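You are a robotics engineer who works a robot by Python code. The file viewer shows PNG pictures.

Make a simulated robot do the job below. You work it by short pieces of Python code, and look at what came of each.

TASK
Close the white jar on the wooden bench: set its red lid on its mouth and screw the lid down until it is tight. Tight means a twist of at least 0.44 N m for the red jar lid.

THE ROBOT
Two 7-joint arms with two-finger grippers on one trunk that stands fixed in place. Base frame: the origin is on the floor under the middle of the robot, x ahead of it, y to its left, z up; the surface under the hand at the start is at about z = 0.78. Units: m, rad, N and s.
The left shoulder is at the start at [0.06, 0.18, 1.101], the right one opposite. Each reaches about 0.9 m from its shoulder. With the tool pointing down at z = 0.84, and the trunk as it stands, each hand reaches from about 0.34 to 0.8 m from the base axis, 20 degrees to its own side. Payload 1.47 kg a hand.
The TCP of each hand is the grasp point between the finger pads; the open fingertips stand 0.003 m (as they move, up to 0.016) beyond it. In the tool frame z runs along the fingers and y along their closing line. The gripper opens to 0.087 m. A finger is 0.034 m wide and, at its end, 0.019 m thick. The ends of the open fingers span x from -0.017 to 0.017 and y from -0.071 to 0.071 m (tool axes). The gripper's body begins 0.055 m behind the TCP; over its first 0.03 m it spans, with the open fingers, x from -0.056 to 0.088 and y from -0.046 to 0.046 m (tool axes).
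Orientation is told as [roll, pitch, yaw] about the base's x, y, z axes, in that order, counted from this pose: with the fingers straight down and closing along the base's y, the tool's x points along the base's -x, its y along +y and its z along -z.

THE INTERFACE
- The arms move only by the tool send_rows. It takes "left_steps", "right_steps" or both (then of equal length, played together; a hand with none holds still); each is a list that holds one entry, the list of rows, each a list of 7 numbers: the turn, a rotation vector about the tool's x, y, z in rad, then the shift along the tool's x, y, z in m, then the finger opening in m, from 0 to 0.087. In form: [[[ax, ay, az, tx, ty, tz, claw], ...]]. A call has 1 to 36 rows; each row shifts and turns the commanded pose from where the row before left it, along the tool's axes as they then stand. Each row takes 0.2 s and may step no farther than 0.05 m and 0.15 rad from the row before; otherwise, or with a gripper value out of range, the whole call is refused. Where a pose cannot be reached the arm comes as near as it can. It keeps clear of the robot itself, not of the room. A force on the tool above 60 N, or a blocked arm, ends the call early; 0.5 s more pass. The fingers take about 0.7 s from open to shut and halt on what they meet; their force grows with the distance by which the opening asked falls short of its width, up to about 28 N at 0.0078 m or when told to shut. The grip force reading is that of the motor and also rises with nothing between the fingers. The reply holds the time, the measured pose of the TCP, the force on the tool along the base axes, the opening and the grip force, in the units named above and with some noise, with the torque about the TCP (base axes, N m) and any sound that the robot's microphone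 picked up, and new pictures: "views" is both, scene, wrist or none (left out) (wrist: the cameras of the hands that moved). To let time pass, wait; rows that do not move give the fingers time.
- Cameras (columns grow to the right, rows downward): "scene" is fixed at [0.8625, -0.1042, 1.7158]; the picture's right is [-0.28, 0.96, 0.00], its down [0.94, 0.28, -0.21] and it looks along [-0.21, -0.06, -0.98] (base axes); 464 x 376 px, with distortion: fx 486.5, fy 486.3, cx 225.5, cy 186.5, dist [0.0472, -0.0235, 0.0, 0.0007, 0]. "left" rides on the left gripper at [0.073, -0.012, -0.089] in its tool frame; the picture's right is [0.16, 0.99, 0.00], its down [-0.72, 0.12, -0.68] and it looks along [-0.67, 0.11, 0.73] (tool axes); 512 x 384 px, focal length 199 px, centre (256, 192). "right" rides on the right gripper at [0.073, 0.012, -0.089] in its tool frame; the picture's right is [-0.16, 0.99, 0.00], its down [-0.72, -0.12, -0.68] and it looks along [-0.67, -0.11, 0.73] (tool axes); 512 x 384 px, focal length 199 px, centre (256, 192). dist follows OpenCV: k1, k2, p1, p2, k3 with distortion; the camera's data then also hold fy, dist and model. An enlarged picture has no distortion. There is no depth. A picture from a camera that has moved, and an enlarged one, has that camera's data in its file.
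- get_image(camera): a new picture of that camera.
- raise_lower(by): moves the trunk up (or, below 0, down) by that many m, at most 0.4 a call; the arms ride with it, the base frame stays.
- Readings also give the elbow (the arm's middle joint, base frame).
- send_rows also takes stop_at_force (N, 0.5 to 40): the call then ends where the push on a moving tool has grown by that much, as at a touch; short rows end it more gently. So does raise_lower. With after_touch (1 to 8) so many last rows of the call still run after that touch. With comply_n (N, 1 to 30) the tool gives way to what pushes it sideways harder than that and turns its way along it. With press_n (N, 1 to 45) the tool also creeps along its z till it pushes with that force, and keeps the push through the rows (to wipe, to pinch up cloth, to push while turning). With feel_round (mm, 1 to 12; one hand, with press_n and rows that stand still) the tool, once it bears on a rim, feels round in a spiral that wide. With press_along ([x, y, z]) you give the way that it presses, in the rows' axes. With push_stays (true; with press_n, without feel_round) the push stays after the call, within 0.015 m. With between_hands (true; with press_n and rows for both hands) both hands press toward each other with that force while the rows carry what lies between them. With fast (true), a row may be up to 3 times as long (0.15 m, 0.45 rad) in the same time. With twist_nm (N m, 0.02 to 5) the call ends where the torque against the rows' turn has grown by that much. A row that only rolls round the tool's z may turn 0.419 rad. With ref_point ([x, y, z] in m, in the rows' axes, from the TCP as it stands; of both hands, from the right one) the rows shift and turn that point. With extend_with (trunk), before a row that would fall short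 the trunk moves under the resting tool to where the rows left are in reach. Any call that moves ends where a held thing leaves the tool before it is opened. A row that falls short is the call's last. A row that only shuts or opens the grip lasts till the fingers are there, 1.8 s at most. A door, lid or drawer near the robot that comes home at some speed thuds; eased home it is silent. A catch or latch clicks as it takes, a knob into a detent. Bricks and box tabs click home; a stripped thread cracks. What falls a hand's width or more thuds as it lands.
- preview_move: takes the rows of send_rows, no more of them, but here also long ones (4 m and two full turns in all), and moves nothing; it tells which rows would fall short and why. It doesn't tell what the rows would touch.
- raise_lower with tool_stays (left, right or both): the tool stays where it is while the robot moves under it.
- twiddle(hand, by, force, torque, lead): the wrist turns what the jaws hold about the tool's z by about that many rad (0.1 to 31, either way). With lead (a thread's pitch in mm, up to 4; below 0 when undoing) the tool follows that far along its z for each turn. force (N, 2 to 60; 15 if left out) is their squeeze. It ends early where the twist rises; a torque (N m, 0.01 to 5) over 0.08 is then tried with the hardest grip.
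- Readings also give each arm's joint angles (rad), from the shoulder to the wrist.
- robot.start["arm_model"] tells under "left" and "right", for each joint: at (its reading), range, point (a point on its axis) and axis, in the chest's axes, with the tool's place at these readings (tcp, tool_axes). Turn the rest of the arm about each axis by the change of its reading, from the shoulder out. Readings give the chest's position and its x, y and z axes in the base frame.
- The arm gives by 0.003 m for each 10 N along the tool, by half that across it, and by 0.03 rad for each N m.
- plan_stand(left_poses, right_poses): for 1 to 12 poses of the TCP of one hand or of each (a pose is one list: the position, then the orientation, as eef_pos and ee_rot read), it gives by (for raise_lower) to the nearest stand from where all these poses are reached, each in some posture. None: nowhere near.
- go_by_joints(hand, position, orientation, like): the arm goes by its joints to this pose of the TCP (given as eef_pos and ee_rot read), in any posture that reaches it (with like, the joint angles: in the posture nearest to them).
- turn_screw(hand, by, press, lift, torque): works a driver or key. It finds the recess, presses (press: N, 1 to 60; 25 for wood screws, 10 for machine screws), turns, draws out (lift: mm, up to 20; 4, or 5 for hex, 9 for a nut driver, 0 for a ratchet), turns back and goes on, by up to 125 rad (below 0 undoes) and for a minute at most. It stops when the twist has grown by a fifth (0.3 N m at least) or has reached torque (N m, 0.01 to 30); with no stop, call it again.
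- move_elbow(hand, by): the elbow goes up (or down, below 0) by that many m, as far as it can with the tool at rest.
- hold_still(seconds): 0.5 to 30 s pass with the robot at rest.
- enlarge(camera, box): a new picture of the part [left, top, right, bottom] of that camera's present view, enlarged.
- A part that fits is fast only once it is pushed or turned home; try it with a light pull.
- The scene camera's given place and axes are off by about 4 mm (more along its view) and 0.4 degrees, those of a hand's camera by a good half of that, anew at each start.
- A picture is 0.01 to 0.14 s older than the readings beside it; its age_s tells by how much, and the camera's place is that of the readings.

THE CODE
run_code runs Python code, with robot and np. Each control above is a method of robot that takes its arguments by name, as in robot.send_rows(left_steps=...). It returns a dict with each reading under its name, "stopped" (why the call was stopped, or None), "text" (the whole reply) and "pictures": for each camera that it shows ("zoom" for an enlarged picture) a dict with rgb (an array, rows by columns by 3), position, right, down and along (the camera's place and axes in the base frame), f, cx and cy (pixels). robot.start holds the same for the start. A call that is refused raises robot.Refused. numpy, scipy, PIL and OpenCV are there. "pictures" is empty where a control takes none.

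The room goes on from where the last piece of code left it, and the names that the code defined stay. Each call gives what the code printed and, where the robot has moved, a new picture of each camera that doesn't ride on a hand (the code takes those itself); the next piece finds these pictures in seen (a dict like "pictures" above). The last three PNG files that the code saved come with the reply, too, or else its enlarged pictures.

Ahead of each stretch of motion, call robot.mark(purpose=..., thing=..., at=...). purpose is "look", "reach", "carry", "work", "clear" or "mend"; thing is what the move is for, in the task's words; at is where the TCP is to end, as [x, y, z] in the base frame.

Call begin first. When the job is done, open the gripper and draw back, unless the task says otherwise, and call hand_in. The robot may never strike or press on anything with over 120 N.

Request:
begin()

```text
The code runs in /workdir/runs/start0.
time: 0.0
left_eef_pos: [0.626, 0.1468, 1.0995]
left_ee_rot: [0.0, 0.001, 0.002]
left_force: [0.9, 0.8, 1.1]
left_ft_torque: [0.0, 0.0, -0.01]
left_width: 0.0872
left_grasp_force: 0.0
left_joint angles: [-0.187, 0.653, -0.03, 1.321, -0.346, 1.244, 0.288]
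left_elbow: [0.3061, 0.2291, 1.3639]
right_eef_pos: [0.5416, -0.3215, 1.062]
right_ee_rot: [0.0, 0.001, 0.0]
right_force: [-0.9, 0.0, 0.8]
right_ft_torque: [0.02, 0.01, -0.01]
right_width: 0.0867
right_grasp_force: 0.1
right_joint angles: [0.049, 0.401, -0.152, 1.669, -0.333, 1.033, -0.021]
right_elbow: [0.2352, -0.3027, 1.3964]
trunk travel left (down, up): [-0.1, 0.13]
chest position: [0.0294, 0.0002, 1.0998]
chest axes: [[1.0, 0.0, 0.0], [0.0, 1.0, 0.0], [0.0, 0.0, 1.0]]
at 0 s; pictures: scene
```

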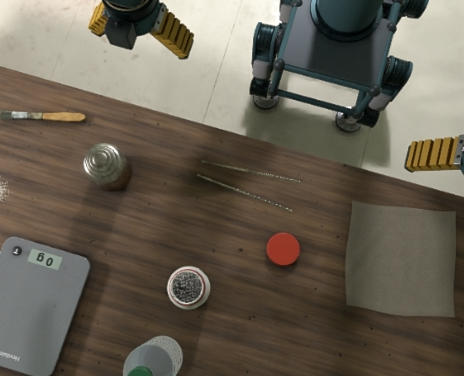

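```python
from PIL import Image
print(robot.start.keys())
print(robot.start['arm_model'])
sc=robot.start['pictures']['scene']
print({k:v for k,v in sc.items() if k!='rgb'})
def save(p,n,s=1):
    im=Image.fromarray(np.asarray(p['rgb']).astype(np.uint8))
    if s!=1: im=im.resize((int(im.width*s),int(im.height*s)),Image.LANCZOS)
    im.save(n)
z1=robot.enlarge(camera='scene',box=[150,215,320,330])['pictures']['zoom']
save(z1,'z1.png',2)
print({k:v for k,v in z1.items() if k!='rgb'}, z1['rgb'].shape)
pl=robot.get_image(camera='left')['pictures']['left']; save(pl,'l.png',2)
pr=robot.get_image(camera='right')['pictures']['right']; save(pr,'r.png',2)
print({k:v for k,v in pl.items() if k!='rgb'})
```

```text
dict_keys(['stopped', 'text', 'time', 'left_eef_pos', 'left_ee_rot', 'left_force', 'left_ft_torque', 'left_width', 'left_grasp_force', 'left_joint angles', 'left_elbow', 'right_eef_pos', 'right_ee_rot', 'right_force', 'right_ft_torque', 'right_width', 'right_grasp_force', 'right_joint angles', 'right_elbow', 'trunk travel left (down, up)', 'chest position', 'chest axes', 'pictures', 'arm_model'])
{'left': {'at': [-0.18675, 0.65328, -0.02967, 1.32104, -0.3461, 1.24512, 0.28711], 'range': [[-2.25147, 2.25147], [-1.46608, 2.05949], [-2.56563, 2.56563], [0.03491, 2.56563], [-2.86234, 2.86234], [-2.00713, 2.00713], [-3.00197, 3.00197]], 'point': [[0.03, 0.1229, -0.1556], [0.03, 0.1797, 0.0], [0.0952, 0.1979, 0.0857], [0.2769, 0.2283, 0.2657], [0.389, 0.2084, 0.2648], [0.5966, 0.1471, 0.1917], [0.5966, 0.1471, 0.1217]], 'axis': [[0.0, 0.3429, 0.9394], [0.1856, 0.923, -0.3369], [-0.5973, -0.1663, -0.7846], [0.1623, 0.933, -0.3213], [-0.9087, 0.2683, 0.3199], [0.2832, 0.9591, 0.0001], [0.0, 0.0, 1.0]], 'slides': [False, False, False, False, False, False, False], 'tcp': [0.5966,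 0.1471, -0.0007], 'tool_axes': [[-1.0, 0.0, 0.0], [0.0, 1.0, 0.0], [0.0, 0.0, -1.0]]}, 'right': {'at': [0.04869, 0.40125, -0.15167, 1.66906, -0.33283, 1.03358, -0.02094], 'range': [[-2.25147, 2.25147], [-1.46608, 2.05949], [-2.56563, 2.56563], [0.03491, 2.56563], [-2.86234, 2.86234], [-2.00713, 2.00713], [-3.00197, 3.00197]], 'point': [[0.03, -0.1229, -0.1556], [0.03, -0.1797, 0.0], [0.0726, -0.2161, 0.0937], [0.2058, -0.303, 0.2963], [0.3161, -0.3176, 0.2717], [0.5123, -0.3217, 0.1548], [0.5123, -0.3217, 0.0848]], 'axis': [[0.0, 0.3429, -0.9394], [0.0487, 0.9383, 0.3425], [0.3901, -0.3335, 0.8583], [0.1871, 0.9414, 0.2808], [0.859, -0.0181, -0.5117], [0.021, 0.9998, 0.0], [0.0001, 0.0, -1.0]], 'slides': [False, False, False, False, False, False, False], 'tcp': [0.5123, -0.3217, -0.0376], 'tool_axes': [[-1.0, 0.0, -0.0001], [0.0, 1.0, 0.0], [0.0001, 0.0, -1.0]]}}
{'position': array([ 0.8625, -0.1042,  1.7158]), 'right': array([-0.2831,  0.9591,  0.    ]), 'down': array([ 0.9369,  0.2765, -0.214 ]), 'along': array([-0.2052, -0.0606, -0.9768]), 'f': 486.5, 'cx': 225.5, 'cy': 186.5, 'fy': 486.3, 'dist': array([ 0.0472, -0.0235,  0.    ,  0.0007,  0.    ]), 'model': 'radial', 'age_s': 0.114}
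{'position': array([ 0.8625, -0.1042,  1.7158]), 'right': array([-0.2831,  0.9591,  0.    ]), 'down': array([ 0.9369,  0.2765, -0.214 ]), 'along': array([-0.2052, -0.0606, -0.9768]), 'f': 1330.2, 'cx': 206.0, 'cy': -44.3, 'age_s': 0.114} (380, 464, 3)
{'position': array([0.5543, 0.1349, 1.1888]), 'right': array([-1.583e-01,  9.874e-01,  6.000e-04]), 'down': array([0.724 , 0.1156, 0.6801]), 'along': array([ 0.6714,  0.1081, -0.7332]), 'f': 199.0, 'cx': 256.0, 'cy': 192.0, 'age_s': 0.028}
at 0 s; pictures: z1.png, l.png, r.png
```

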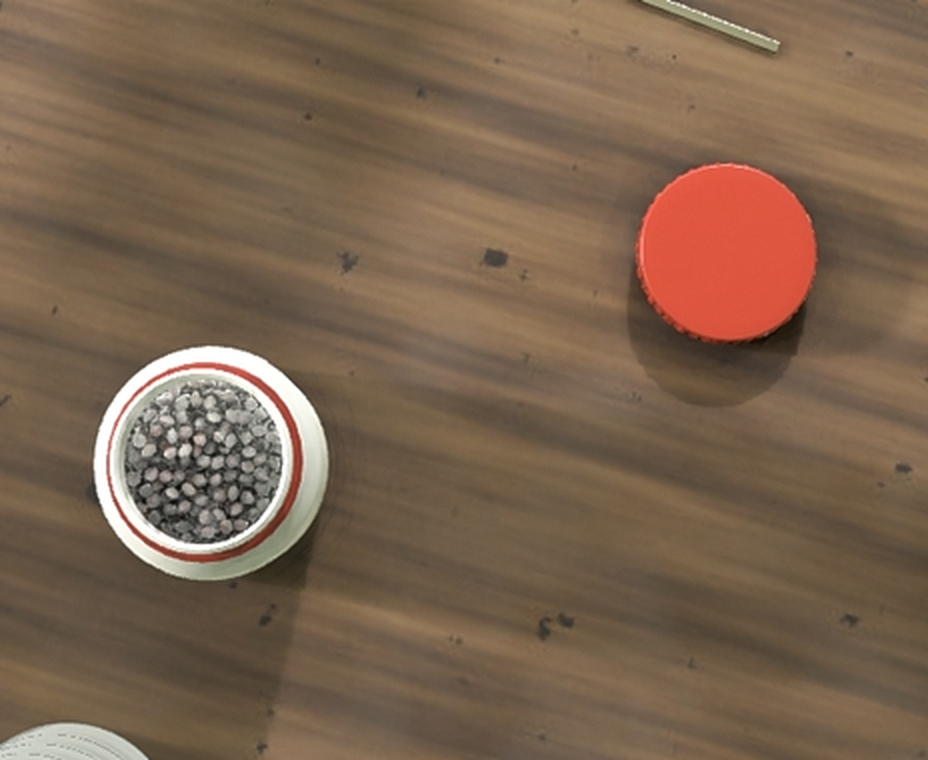

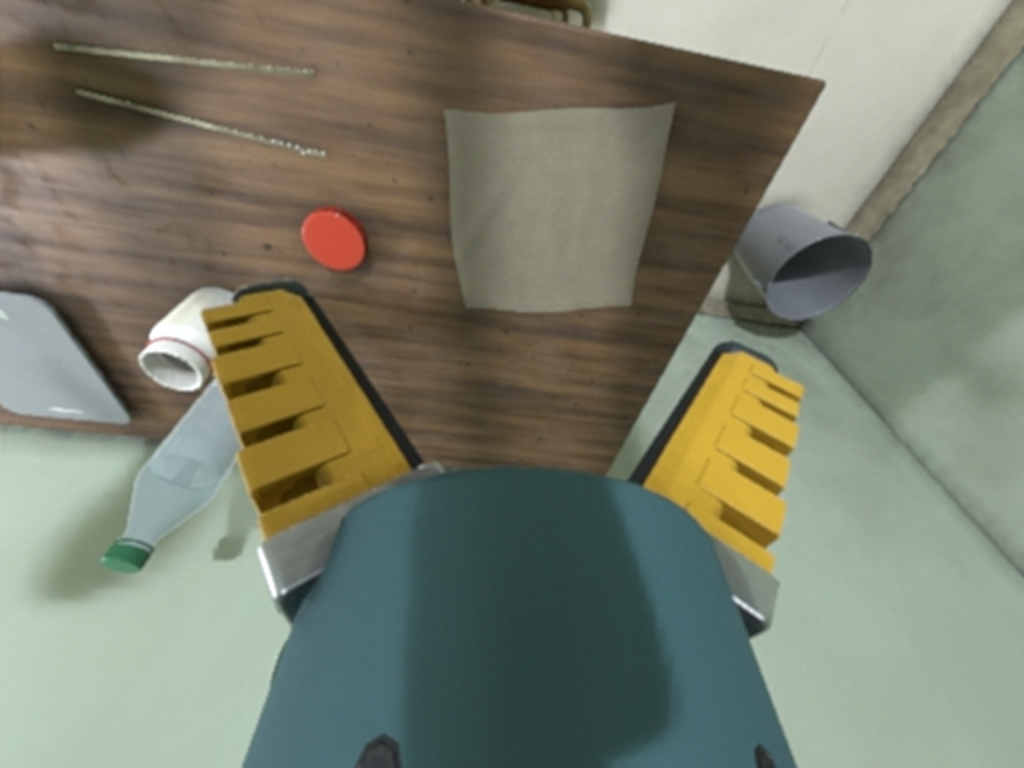

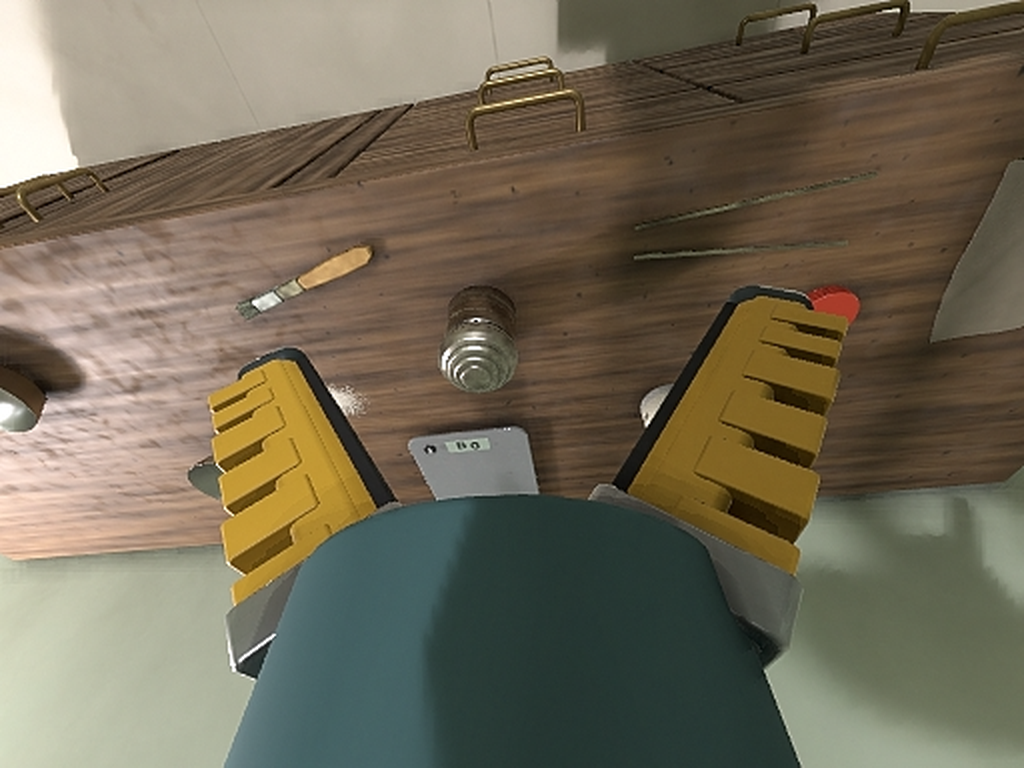

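```python
zl1=robot.enlarge(camera='left',box=[55,130,135,210])['pictures']['zoom']; save(zl1,'zl1.png',2)
zl2=robot.enlarge(camera='left',box=[135,88,199,152])['pictures']['zoom']; save(zl2,'zl2.png',2)
zj=robot.enlarge(camera='scene',box=[150,250,228,328])['pictures']['zoom']; save(zj,'zj.png',2)
for z in (zl1,zl2,zj): print({k:v for k,v in z.items() if k!='rgb'}, z['rgb'].shape)
```

```text
{'position': array([0.5543, 0.1349, 1.1888]), 'right': array([-1.583e-01,  9.874e-01,  6.000e-04]), 'down': array([0.724 , 0.1156, 0.6801]), 'along': array([ 0.6714,  0.1081, -0.7332]), 'f': 955.0, 'cx': 1028.8, 'cy': 297.6, 'age_s': 0.028} (384, 512, 3)
{'position': array([0.5543, 0.1349, 1.1888]), 'right': array([-1.583e-01,  9.874e-01,  6.000e-04]), 'down': array([0.724 , 0.1156, 0.6801]), 'along': array([ 0.6714,  0.1081, -0.7332]), 'f': 1193.7, 'cx': 790.0, 'cy': 624.0, 'age_s': 0.028} (384, 512, 3)
{'position': array([ 0.8625, -0.1042,  1.7158]), 'right': array([-0.2831,  0.9591,  0.    ]), 'down': array([ 0.9369,  0.2765, -0.214 ]), 'along': array([-0.2052, -0.0606, -0.9768]), 'f': 2386.0, 'cx': 410.7, 'cy': -311.3, 'age_s': 0.114} (380, 464, 3)
at 0 s; pictures: zl1.png, zl2.png, zj.png
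```

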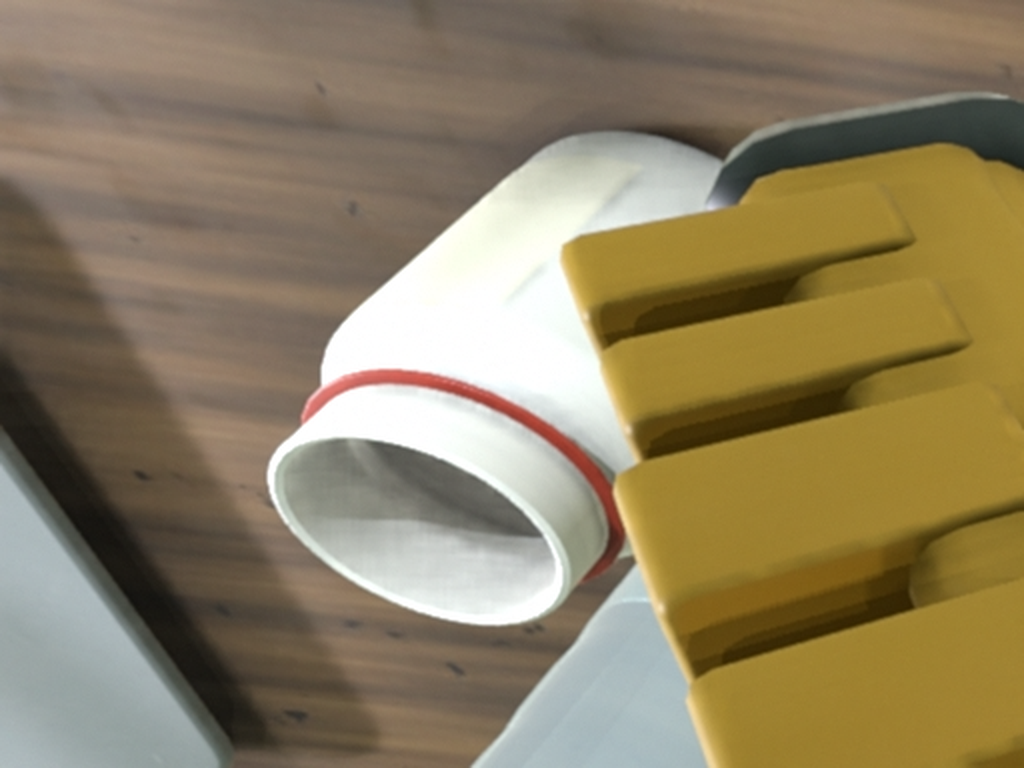

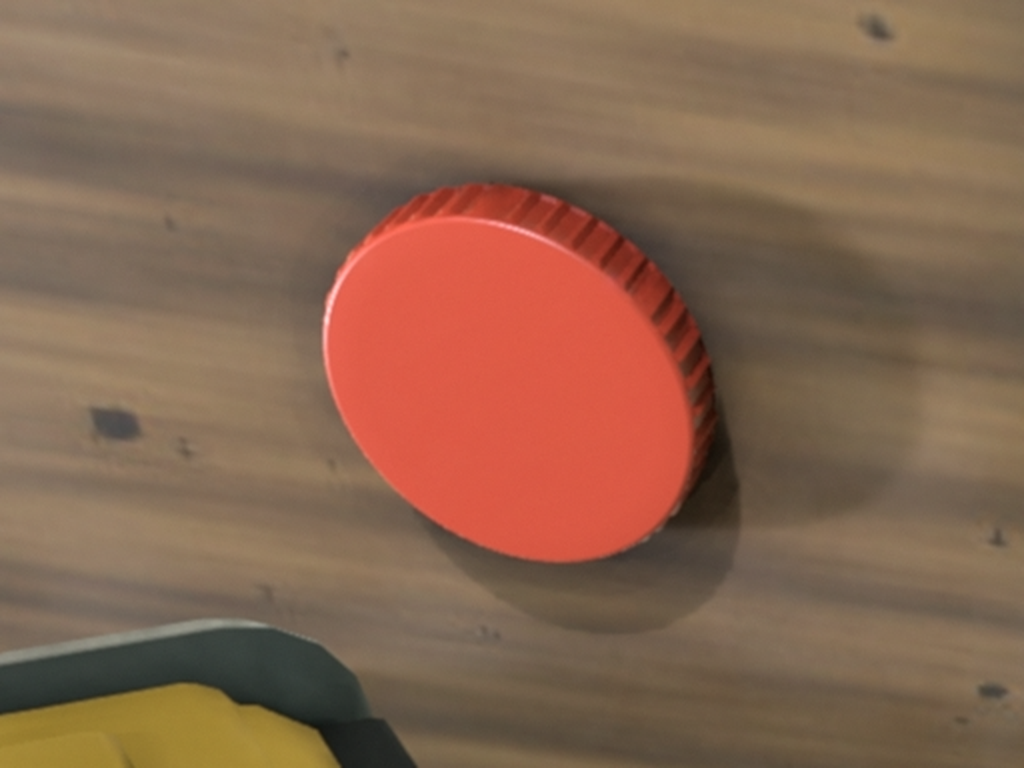

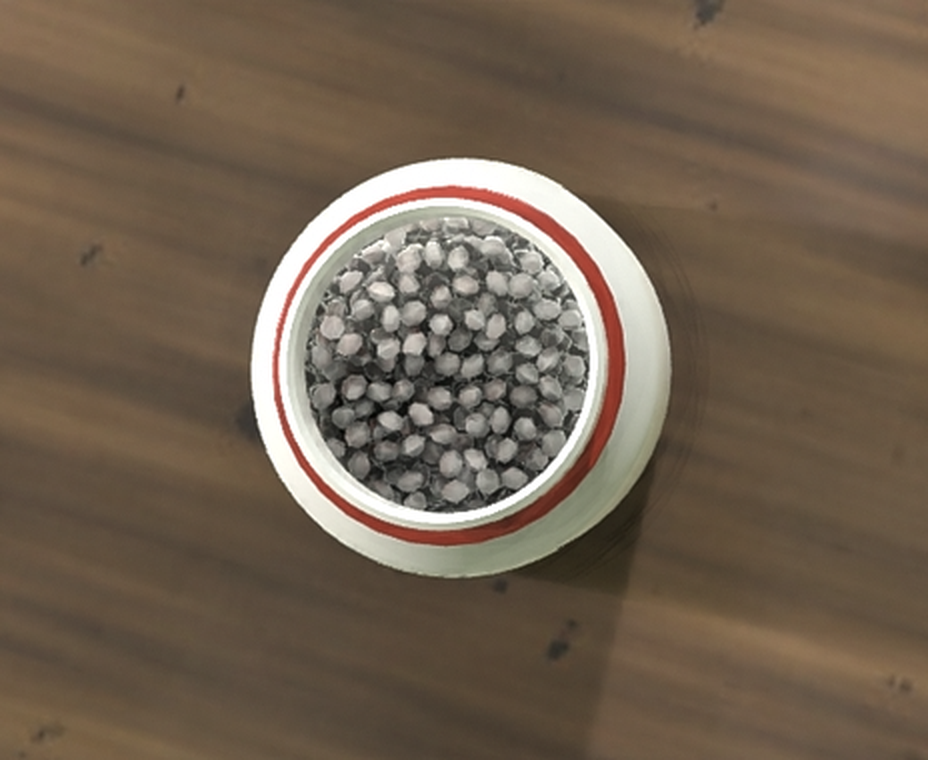

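```python
import cv2
from scipy.optimize import least_squares
from scipy.spatial.transform import Rotation as Rot
def ray(p,u,v):
    d=np.array(p['along'])+np.array(p['right'])*(u-p['cx'])/p['f']+np.array(p['down'])*(v-p['cy'])/p['f']
    return np.array(p['position']),d/np.linalg.norm(d)
def onz(p,u,v,z):
    o,d=ray(p,u,v); return o+d*(z-o[2])/d[2]
def proj(p,X):
    X=np.atleast_2d(X)-np.array(p['position'])
    w=X@np.array(p['along'])
    return np.c_[p['cx']+p['f']*(X@np.array(p['right']))/w,p['cy']+p['f']*(X@np.array(p['down']))/w]
def tri(obs):
    A=np.zeros((3,3));b=np.zeros(3)
    for p,u,v in obs:
        o,d=ray(p,u,v);M=np.eye(3)-np.outer(d,d);A+=M;b+=M@o
    X=np.linalg.solve(A,b)
    return X,[np.linalg.norm(np.cross(X-ray(p,u,v)[0],ray(p,u,v)[1])) for p,u,v in obs]
def fitc(obs,x0):
    def res(x):
        r=[]
        for p,pts in obs:
            for u,v in pts:
                q=onz(p,u,v,x[2]); r.append(np.hypot(q[0]-x[0],q[1]-x[1])-x[3])
        return r
    s=least_squares(res,x0); return s.x,np.std(s.fun)
def h(pts): return [(u/2-.25,v/2-.25) for u,v in pts]
mouth_l=h([(268,480),(285,445),(340,432),(400,440),(470,465),(530,505),(566,555),(570,585),(548,614),(500,625),(420,612),(340,573),(285,520)])
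mouth_s=h([(447,198),(287,362),(607,362),(447,525),(334,248),(561,248),(334,476),(561,476)])
print('mouth',fitc([(zl1,mouth_l),(zj,mouth_s)],[0.8,-0.1,0.87,0.03]))
lid_l=h([(323,335),(345,268),(400,226),(460,216),(540,234),(620,285),(675,360),(694,440),(680,505),(630,547),(565,563),(480,545),(400,495),(345,415)])
lid_s=h([(640,252),(728,164),(816,252),(728,340),(666,190),(790,190),(790,314),(666,314)])
print('lid',fitc([(zl2,lid_l),(z1,lid_s)],[0.8,0,0.8,0.03]))
# table knots
print(tri([(zl2,116/2,424/2),(z1,495/2,258/2)]))
print(tri([(zl2,184/2,447/2),(z1,524/2,274/2)]))
print(tri([(zl2,875/2,27/2),(z1,849/2,54/2)]))
print(tri([(zl2,992/2,690/2),(z1,903/2,468/2)]))
for n,(u,v) in dict(bottle=(153,358),bottlecap=(140,374),can=(105,165),scale=(88,262),cloth=(347,305),chop=(290,210)).items():
    print(n,onz(sc,u,v,0.78))
```

```text
mouth (array([ 0.87197819, -0.16724627,  0.88122993,  0.02745411]), np.float64(0.0011392346120804894))
lid (array([ 0.75341628, -0.02066613,  0.78628565,  0.03058826]), np.float64(0.0011421946814022018))
(array([ 0.77703677, -0.09804514,  0.77111057]), [np.float64(0.0015169183630474943), np.float64(0.001516918363047489)])
(array([ 0.77950774, -0.08671106,  0.7714378 ]), [np.float64(0.0014517028727282436), np.float64(0.0014517028727283566)])
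(array([0.67984686, 0.02141051, 0.76316146]), [np.float64(0.021289456566664543), np.float64(0.021289456566664502)])
(array([0.80636211, 0.05801438, 0.77198514]), [np.float64(0.0013574950523724898), np.float64(0.0013574950523725306)])
bottle [ 1.01125371 -0.19852123  0.78      ]
bottlecap [ 1.04416939 -0.21250215  0.78      ]
can [ 0.69177044 -0.40445596  0.78      ]
scale [ 0.88122551 -0.37174457  0.78      ]
cloth [0.81912141 0.11978755 0.78      ]
chop [ 0.67529292 -0.02844271  0.78      ]
at 0 s; pictures: none, as the robot has not moved
```

```python
za=robot.enlarge(camera='scene',box=[80,0,205,70])['pictures']['zoom']; save(za,'za.png',2)
zb=robot.enlarge(camera='right',box=[90,130,220,290])['pictures']['zoom']; save(zb,'zb.png',2)
zc=robot.enlarge(camera='right',box=[290,120,430,290])['pictures']['zoom']; save(zc,'zc.png',2)
for hand in ('left','right'):
  for pit in (0,-0.1,-0.2,-0.3):
    try:
        r=robot.plan_stand(**{hand+'_poses':[[0.753,-0.021,0.79,0,pit,0]]})
        print(hand,pit,r['text'])
    except Exception as e: print(hand,pit,e)
for n,(u,v) in dict(e1=(0,67),e2=(464,197),c1=(352,202),c2=(347,305),ch1=(197,175),ch2=(292,211),ch3=(201,161),ch4=(302,181)).items():
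    print(n,onz(sc,u,v,0.775))
```

```text
left 0 by: None
left -0.1 by: None
left -0.2 by: None
left -0.3 by: -0.1
right 0 by: None
right -0.1 by: None
right -0.2 by: None
right -0.3 by: -0.1
e1 [ 0.55293773 -0.68754575  0.775     ]
e2 [0.55213485 0.29415453 0.775     ]
c1 [0.62437564 0.08479351 0.775     ]
c2 [0.81888964 0.12098432 0.775     ]
ch1 [ 0.65844874 -0.22359497  0.775     ]
ch2 [ 0.67510238 -0.02377434  0.775     ]
ch3 [ 0.62861029 -0.22442574  0.775     ]
ch4 [ 0.61116304 -0.02011299  0.775     ]
at 0 s; pictures: scene, za.png, zb.png, zc.png
```

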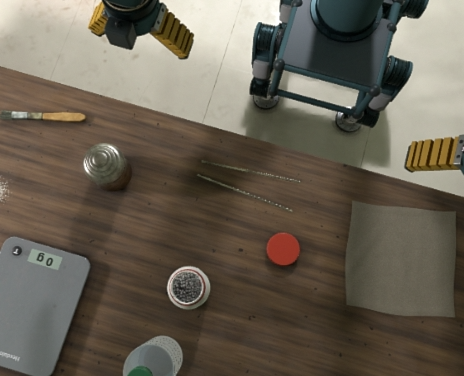

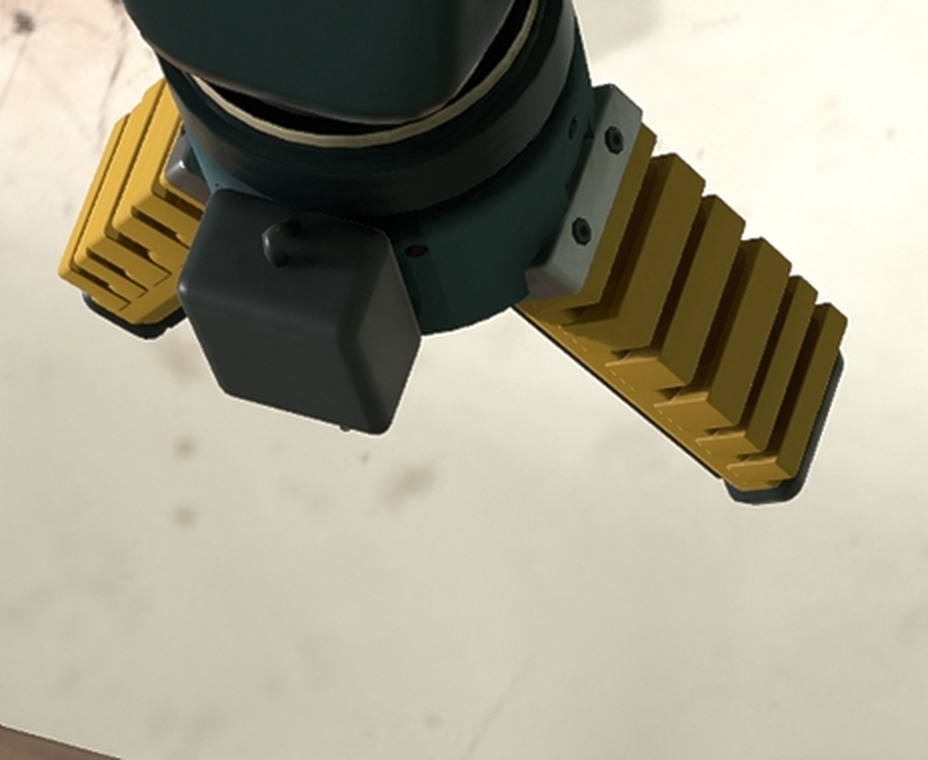

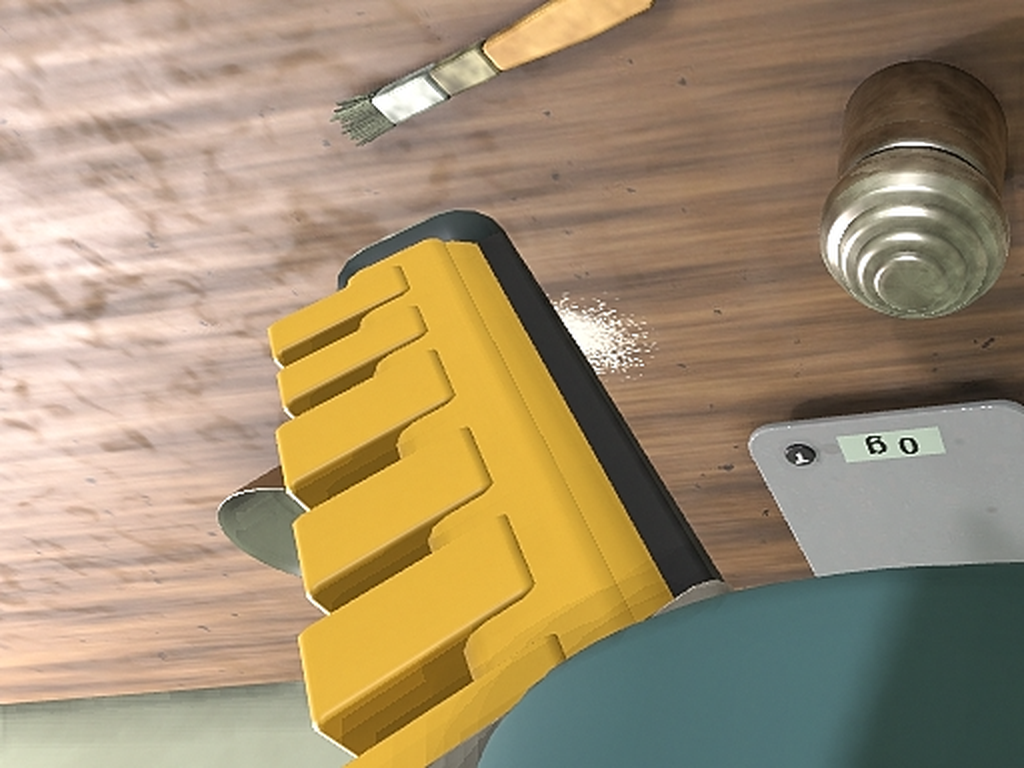

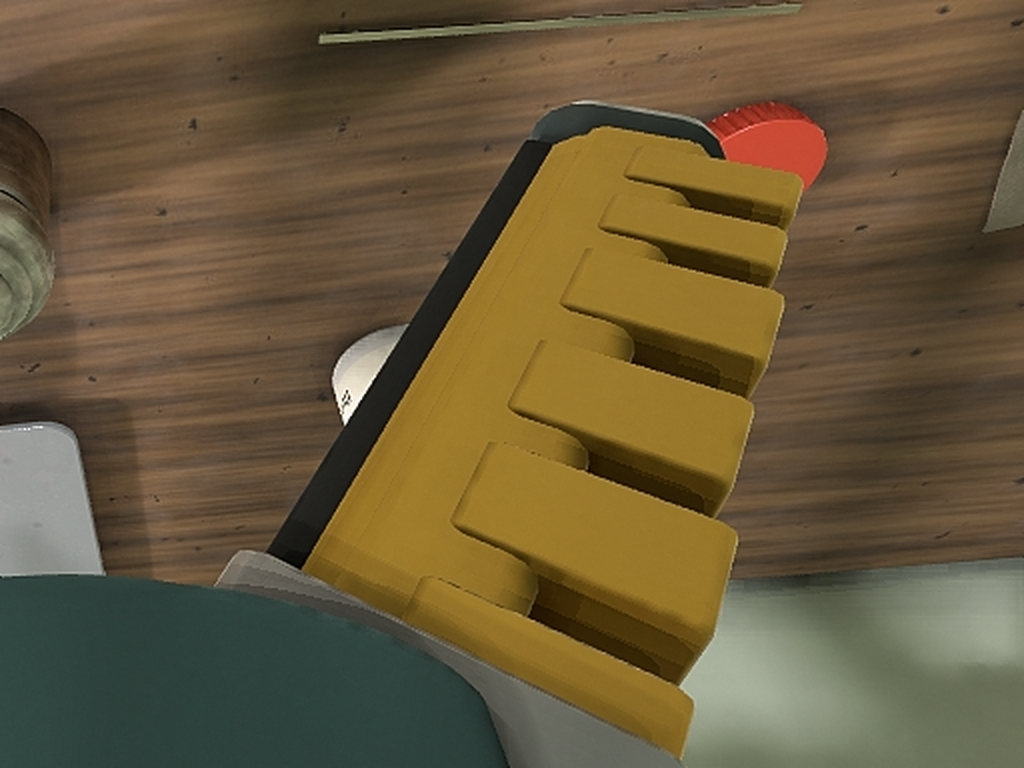

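```python
R0=np.diag([-1.,1,-1])
def Rof(rpy): return Rot.from_euler('xyz',rpy).as_matrix()@R0
def rpy_of(R): return Rot.from_matrix(R@R0).as_euler('xyz')
st=robot.start
Pr=np.array(st['right_eef_pos']);Rr=Rof(st['right_ee_rot'])
def toolpt(p,u,v,P,R,x=0.016):
    o,d=ray(p,u,v); o=R.T@(o-P); d=R.T@d
    return o+d*(x-o[0])/d[0]
for x in (0.012,0.017):
  for p,pts in ((zb,[(505,232),(722,580),(465,210),(338,275),(268,330),(300,635)]),(zc,[(528,140),(270,550),(578,100),(715,135),(803,178),(738,530)])):
    print([np.round(toolpt(p,u/2,v/2,Pr,Rr,x),4).tolist() for u,v in pts])
for hand,yaw in (('left',-0.28),('right',0.22)):
  for pit in (-0.1,-0.15,-0.2,-0.25,-0.3,-0.4,-0.5):
    r=robot.plan_stand(**{hand+'_poses':[[0.753,-0.021,0.79,0,pit,yaw]]})
    print(hand,pit,r['text'])
for xy in [(0.72,0.02),(0.70,0.02),(0.70,0.04),(0.68,0.03),(0.73,0.06),(0.75,0.1)]:
    r=robot.plan_stand(left_poses=[[*xy,0.89,0,0,0]]); print(xy,r['text'])
```

```text
[[0.012, -0.0562, -0.0035], [0.012, -0.019, -0.0524], [0.012, -0.0637, 0.0022], [0.012, -0.0752, -0.0077], [0.012, -0.079, -0.0162], [0.012, -0.053, -0.054]]
[[0.012, 0.0566, -0.0037], [0.012, 0.0194, -0.0525], [0.012, 0.0646, 0.0029], [0.012, 0.0742, -0.0073], [0.012, 0.0777, -0.0162], [0.012, 0.0516, -0.0542]]
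[[0.017, -0.0506, -0.0107], [0.017, -0.0164, -0.0555], [0.017, -0.0575, -0.0055], [0.017, -0.0681, -0.0146], [0.017, -0.0715, -0.0223], [0.017, -0.0476, -0.057]]
[[0.017, 0.0529, -0.0109], [0.017, 0.0188, -0.0557], [0.017, 0.0602, -0.0048], [0.017, 0.069, -0.0142], [0.017, 0.0722, -0.0224], [0.017, 0.0483, -0.0572]]
left -0.1 by: None
left -0.15 by: None
left -0.2 by: None
left -0.25 by: None
left -0.3 by: -0.1
left -0.4 by: -0.1
left -0.5 by: -0.1
right -0.1 by: None
right -0.15 by: None
right -0.2 by: None
right -0.25 by: -0.1
right -0.3 by: -0.1
right -0.4 by: -0.1
right -0.5 by: -0.1
(0.72, 0.02) by: None
(0.7, 0.02) by: 0.0
(0.7, 0.04) by: 0.0
(0.68, 0.03) by: 0.0
(0.73, 0.06) by: None
(0.75, 0.1) by: None
at 0 s; pictures: scene
```

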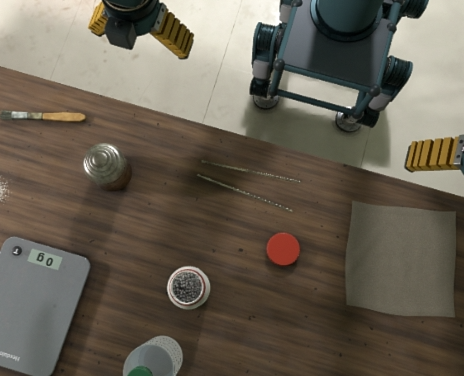

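```python
AM=robot.start['arm_model']
def fk(hand,q,chest=np.array([0.0294,0.0002,1.0998])):
    m=AM[hand];R=np.eye(3);t=np.zeros(3);pts=[]
    for i in range(7):
        p=np.array(m['point'][i]);a=np.array(m['axis'][i]);a=a/np.linalg.norm(a)
        pts.append(R@p+t+chest)
        Ri=Rot.from_rotvec(a*(q[i]-m['at'][i])).as_matrix()
        t=t+R@(p-Ri@p);R=R@Ri
    return R@np.array(m['tcp'])+t+chest,R@np.array(m['tool_axes']).T,pts
def ik(hand,P,R,q0,chest,w=1e-3):
    rg=np.array(AM[hand]['range'])
    def res(q):
        p,r,_=fk(hand,q,chest)
        return np.r_[(p-P)*10,Rot.from_matrix(r@R.T).as_rotvec(),w*(q-q0)]
    s=least_squares(res,np.clip(q0,rg[:,0]+.06,rg[:,1]-.06),bounds=(rg[:,0]+.05,rg[:,1]-.05))
    return s.x,np.linalg.norm(s.fun[:6])
def side(yaw,tilt):
    z=np.array([np.cos(yaw)*np.cos(tilt),np.sin(yaw)*np.cos(tilt),-np.sin(tilt)])
    x=np.array([np.cos(yaw)*np.sin(tilt),np.sin(yaw)*np.sin(tilt),np.cos(tilt)])
    return np.c_[x,np.cross(z,x),z]
ch=np.array([0.0294,0.0002,1.0])
rng=np.random.default_rng(0)
for P,yaw in (([0.867,-0.168,0.833],0.2),([0.867,-0.168,0.833],0.5),([0.69,0.03,0.833],0.8),([0.69,0.03,0.833],1.1)):
    print(P,yaw,rpy_of(side(yaw,0.1)),robot.plan_stand(right_poses=[[*P,*rpy_of(side(yaw,0.1))]])['text'])
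    for k in range(8):
        q0=np.array(AM['right']['at'])+rng.normal(size=7)*[.3,.3,.5,.2,1.5,.7,1.5]
        q,e=ik('right',np.array(P),side(yaw,0.1),q0,ch)
        if e<2e-3: print('  ',q.round(2),'elbow',fk('right',q,ch)[2][3].round(3))
# jar body outline
def draw(p,circs,n,s=2):
    im=cv2.resize(np.asarray(p['rgb']).astype(np.uint8),None,fx=s,fy=s,interpolation=cv2.INTER_CUBIC)
    a=np.linspace(0,2*np.pi,90)
    for x,y,z,r in circs:
        q=(proj(p,np.c_[x+r*np.cos(a),y+r*np.sin(a),z+0*a])+.25)*s
        for u,v in q: cv2.circle(im,(int(round(u)),int(round(v))),1,(0,0,255),-1)
    Image.fromarray(im).save(n)
ml=fitc([(zl1,mouth_l)],[0.872,-0.167,0.881,0.0275]);
c=np.mean([onz(zl1,u,v,0.883) for u,v in mouth_l],0)
def fitz(p,pts,z):
    q=np.array([onz(p,u,v,z) for u,v in pts]);s=least_squares(lambda x:np.hypot(q[:,0]-x[0],q[:,1]-x[1])-x[2],[*q.mean(0)[:2],0.03]);return s.x,np.std(s.fun)
a,_=fitz(zl1,mouth_l,0.882);b,_=fitz(zj,mouth_s,0.882);print(a,b)
draw(zl1,[(a[0],a[1],0.882,a[2]),(a[0],a[1],0.866,0.0305),(a[0],a[1],0.850,0.037),(a[0],a[1],0.774,0.037)],'d1.png')
draw(zj,[(b[0],b[1],0.882,b[2]),(b[0],b[1],0.866,0.0305),(b[0],b[1],0.850,0.037),(b[0],b[1],0.774,0.037)],'d2.png')
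a2,_=fitz(zl2,lid_l,0.788);print(a2,fitz(z1,lid_s,0.788))
draw(zl2,[(a2[0],a2[1],0.788,a2[2]),(a2[0],a2[1],0.772,a2[2]+.0005)],'d3.png')
```

```text
[0.867, -0.168, 0.833] 0.2 [ 0.          1.47079633 -2.94159265] by: -0.1
   [ 0.46  1.38  0.72  1.09 -0.52 -0.47  2.48] elbow [ 0.395 -0.325  0.991]
   [-0.39  1.64 -1.28  1.09 -0.03 -0.84 -2.16] elbow [ 0.408 -0.07   1.002]
   [ 0.08  1.26 -0.08  1.09  2.7   0.67  0.04] elbow [ 0.416 -0.235  1.062]
   [-0.08  1.29 -0.41  1.09 -0.35 -0.74 -2.86] elbow [ 0.419 -0.189  1.067]
   [ 0.04  1.26 -0.16  1.09  2.72  0.69  0.1 ] elbow [ 0.417 -0.224  1.064]
   [-0.12  1.31 -0.49  1.09  2.81  0.75  0.35] elbow [ 0.419 -0.176  1.066]
   [-0.12  1.31 -0.49  1.09  2.81  0.75  0.35] elbow [ 0.419 -0.176  1.066]
   [ 0.03  1.26 -0.18  1.09  2.73  0.7   0.12] elbow [ 0.417 -0.221  1.065]
[0.867, -0.168, 0.833] 0.5 [ 2.22044605e-16  1.47079633e+00 -2.64159265e+00] by: -0.1
   [-0.02  1.36 -0.52  0.91 -0.81 -0.88 -2.42] elbow [ 0.422 -0.205  1.039]
   [0.31 1.32 0.27 0.91 1.82 0.57 0.47] elbow [ 0.407 -0.293  1.019]
   [ 0.49  1.42  0.74  0.91 -1.74 -0.35 -2.69] elbow [ 0.392 -0.33   0.976]
   [ 0.6   1.56  1.14  0.91 -2.5  -0.18 -2.3 ] elbow [ 0.38  -0.341  0.928]
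   [0.25 1.31 0.14 0.91 1.91 0.63 0.5 ] elbow [ 0.41  -0.28   1.027]
   [0.46 1.39 0.67 0.91 1.49 0.39 0.44] elbow [ 0.395 -0.325  0.984]
[0.69, 0.03, 0.833] 0.8 [ 0.          1.47079633 -2.34159265] by: 0.0
   [-0.21  1.11 -0.23  1.68  2.36  1.08  0.17] elbow [ 0.396 -0.167  1.144]
   [ 0.78  1.76  1.31  1.68 -2.81  0.23 -2.32] elbow [ 0.337 -0.364  0.849]
   [ 0.76  1.69  1.25  1.68  0.06 -0.21  1.16] elbow [ 0.344 -0.37   0.871]
   [-0.23  1.11 -0.26  1.68 -0.77 -1.09 -2.95] elbow [ 0.395 -0.16   1.145]
   [-0.23  1.11 -0.26  1.68 -0.77 -1.09 -2.95] elbow [ 0.395 -0.16   1.145]
   [-0.46  1.21 -0.58  1.68 -0.64 -1.25 -2.75] elbow [ 0.383 -0.085  1.142]
   [-0.23  1.11 -0.26  1.68 -0.77 -1.09 -2.95] elbow [ 0.395 -0.16   1.145]
[0.69, 0.03, 0.833] 1.1 [ 8.88178420e-16  1.47079633e+00 -2.04159265e+00] by: -0.1
   [0.29 1.18 0.4  1.49 1.54 0.71 0.35] elbow [ 0.398 -0.298  1.071]
   [ 0.28  1.18  0.39  1.49 -1.6  -0.72 -2.79] elbow [ 0.399 -0.296  1.072]
   [0.28 1.18 0.38 1.49 1.55 0.72 0.35] elbow [ 0.399 -0.295  1.073]
   [0.06 1.13 0.06 1.49 1.75 0.94 0.37] elbow [ 0.404 -0.24   1.107]
   [ 0.11  1.13  0.13  1.49 -1.43 -0.9  -2.78] elbow [ 0.403 -0.252  1.101]
   [ 0.77  1.82  1.44  1.49 -1.02  0.38  2.1 ] elbow [ 0.339 -0.351  0.837]
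   [0.28 1.17 0.38 1.49 1.55 0.73 0.35] elbow [ 0.399 -0.295  1.073]
   [ 0.67  1.52  1.08  1.49 -2.81 -0.25 -2.09] elbow [ 0.366 -0.368  0.932]
[ 0.87198014 -0.16561306  0.02741914] [ 0.87063278 -0.16869033  0.02732549]
[ 0.75324656 -0.01905894  0.03049363] (array([ 0.7523408 , -0.02249741,  0.03044854]), np.float64(0.0002818928251172365))
at 0 s; pictures: scene, d1.png, d2.png, d3.png
```

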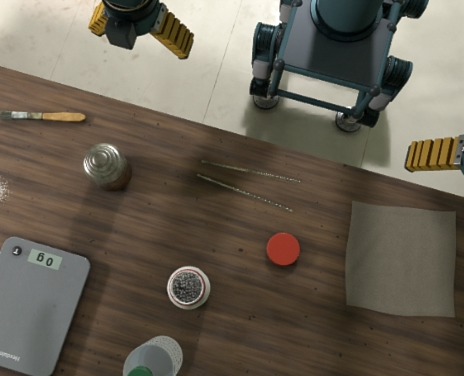

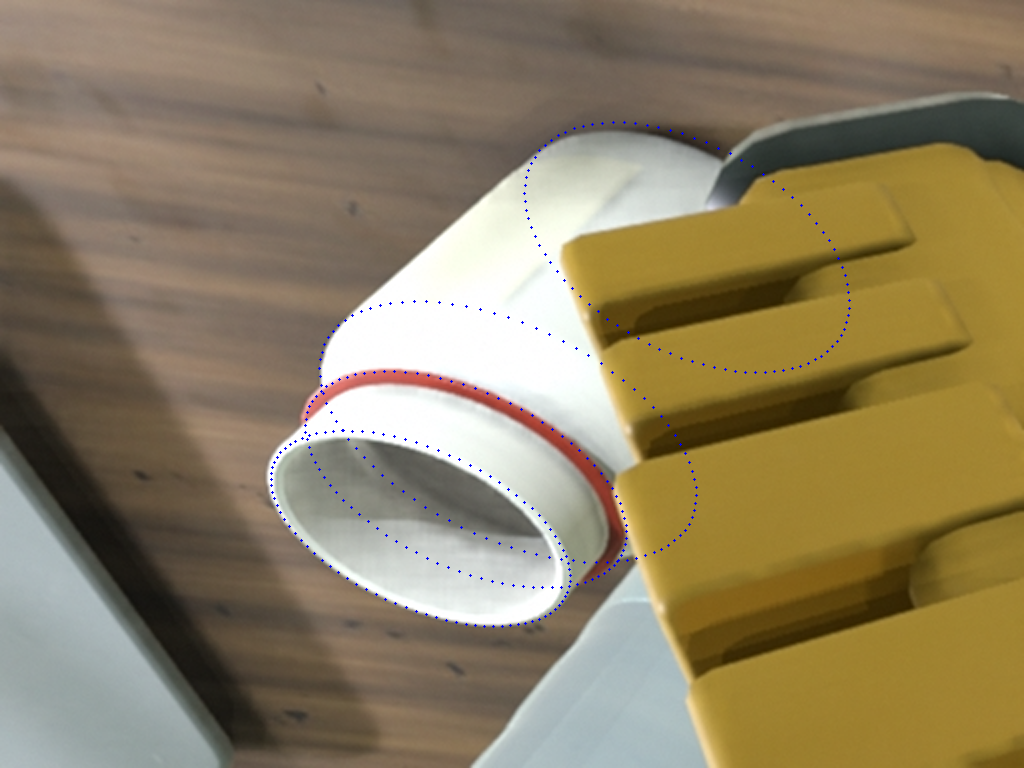

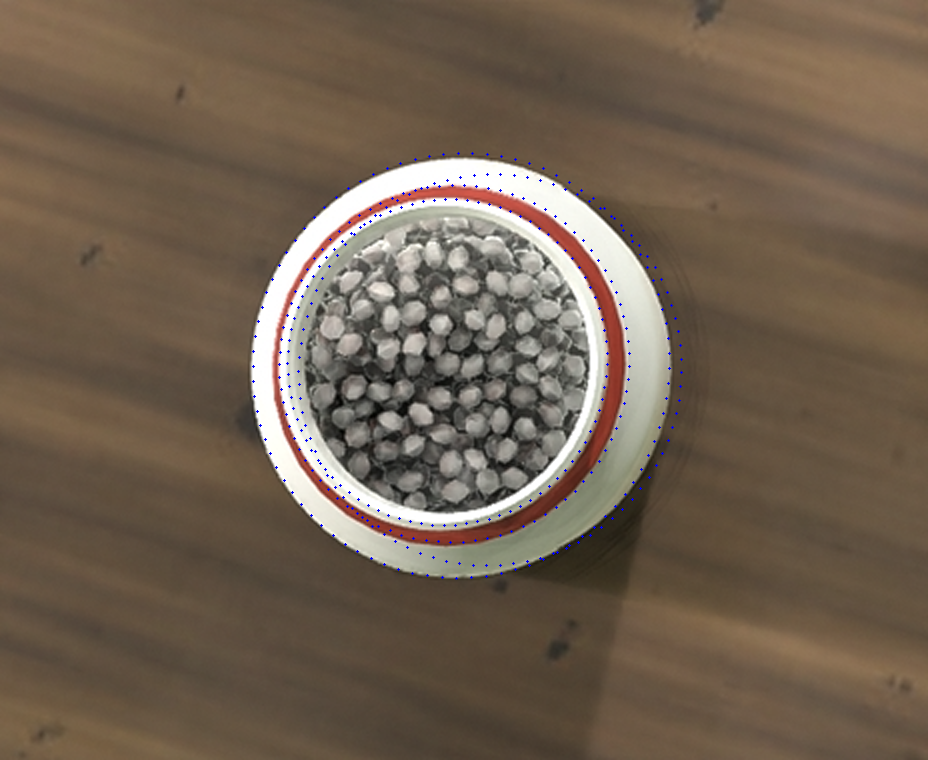

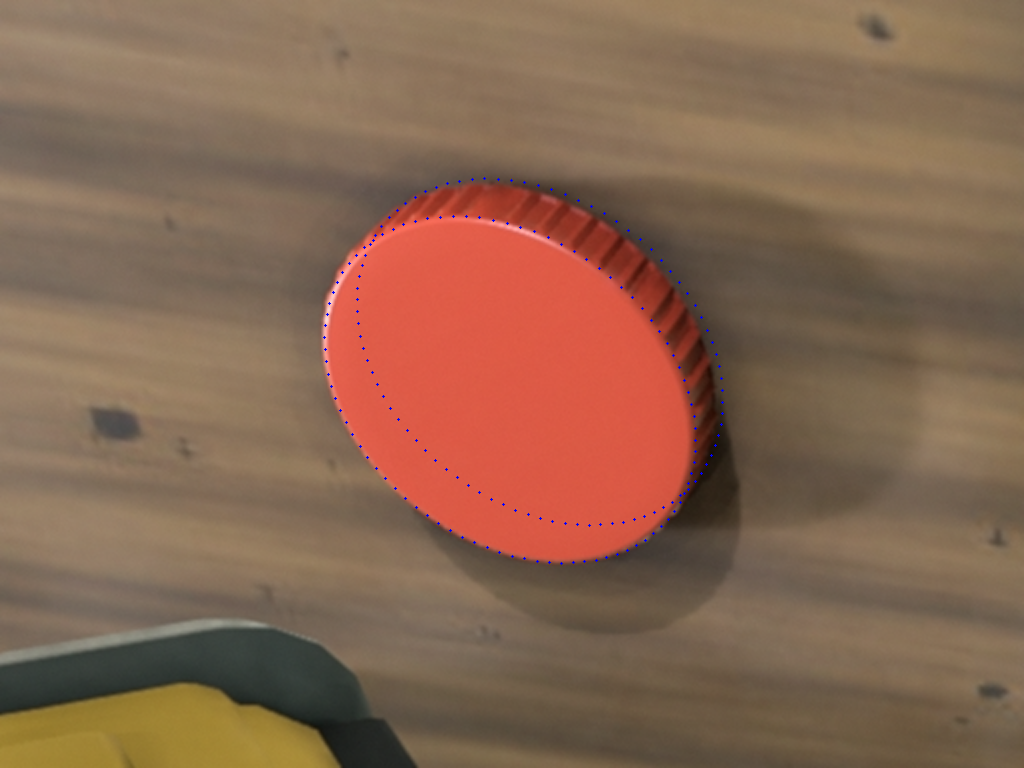

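```python
for u,v in [(180,305),(345,345),(385,432),(222,392)]:
    o,d=ray(za,u/2,v/2);X=o+d*(0.5976-o[0])/d[0];print(np.round(Rr.T@(X-Pr),4))
A0=robot.enlarge(camera='left',box=[60,10,230,138])['pictures']['zoom']
B0=robot.enlarge(camera='right',box=[260,70,430,198])['pictures']['zoom']
robot.mark(purpose='reach',thing='white jar and red lid',at=[0.626,0.147,1.0])
r=robot.raise_lower(by=-0.1); print(r['text'])
S=r
pl1=robot.get_image(camera='left')['pictures']['left']; save(pl1,'l.png',2)
pr1=robot.get_image(camera='right')['pictures']['right']; save(pr1,'r.png',2)
```

```text
[-0.0559 -0.0199 -0.0942]
[-0.0559  0.01   -0.096 ]
[-0.0559  0.0113 -0.0667]
[-0.0559 -0.0196 -0.0648]
time: 1.8
left_eef_pos: [0.6272, 0.1477, 1.0012]
left_ee_rot: [0.0, -0.001, 0.002]
left_force: [-1.1, 0.6, 0.1]
left_ft_torque: [0.02, 0.01, -0.02]
left_width: 0.0872
left_grasp_force: 0.0
left_joint angles: [-0.187, 0.654, -0.03, 1.325, -0.347, 1.241, 0.288]
left_elbow: [0.3104, 0.2302, 1.2682]
right_eef_pos: [0.5417, -0.321, 0.9637]
right_ee_rot: [0.0, -0.001, 0.0]
right_force: [-0.1, 0.3, 0.4]
right_ft_torque: [0.0, -0.03, -0.04]
right_width: 0.0867
right_grasp_force: 0.1
right_joint angles: [0.049, 0.401, -0.152, 1.672, -0.333, 1.03, -0.021]
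right_elbow: [0.2379, -0.3012, 1.2983]
trunk travel left (down, up): [0.0, 0.23]
chest position: [0.0304, 0.0006, 1.0027]
chest axes: [[1.0, 0.0, 0.0002], [0.0, 1.0, 0.0], [-0.0002, 0.0, 1.0]]
at 2 s; pictures: scene, l.png, r.png
```

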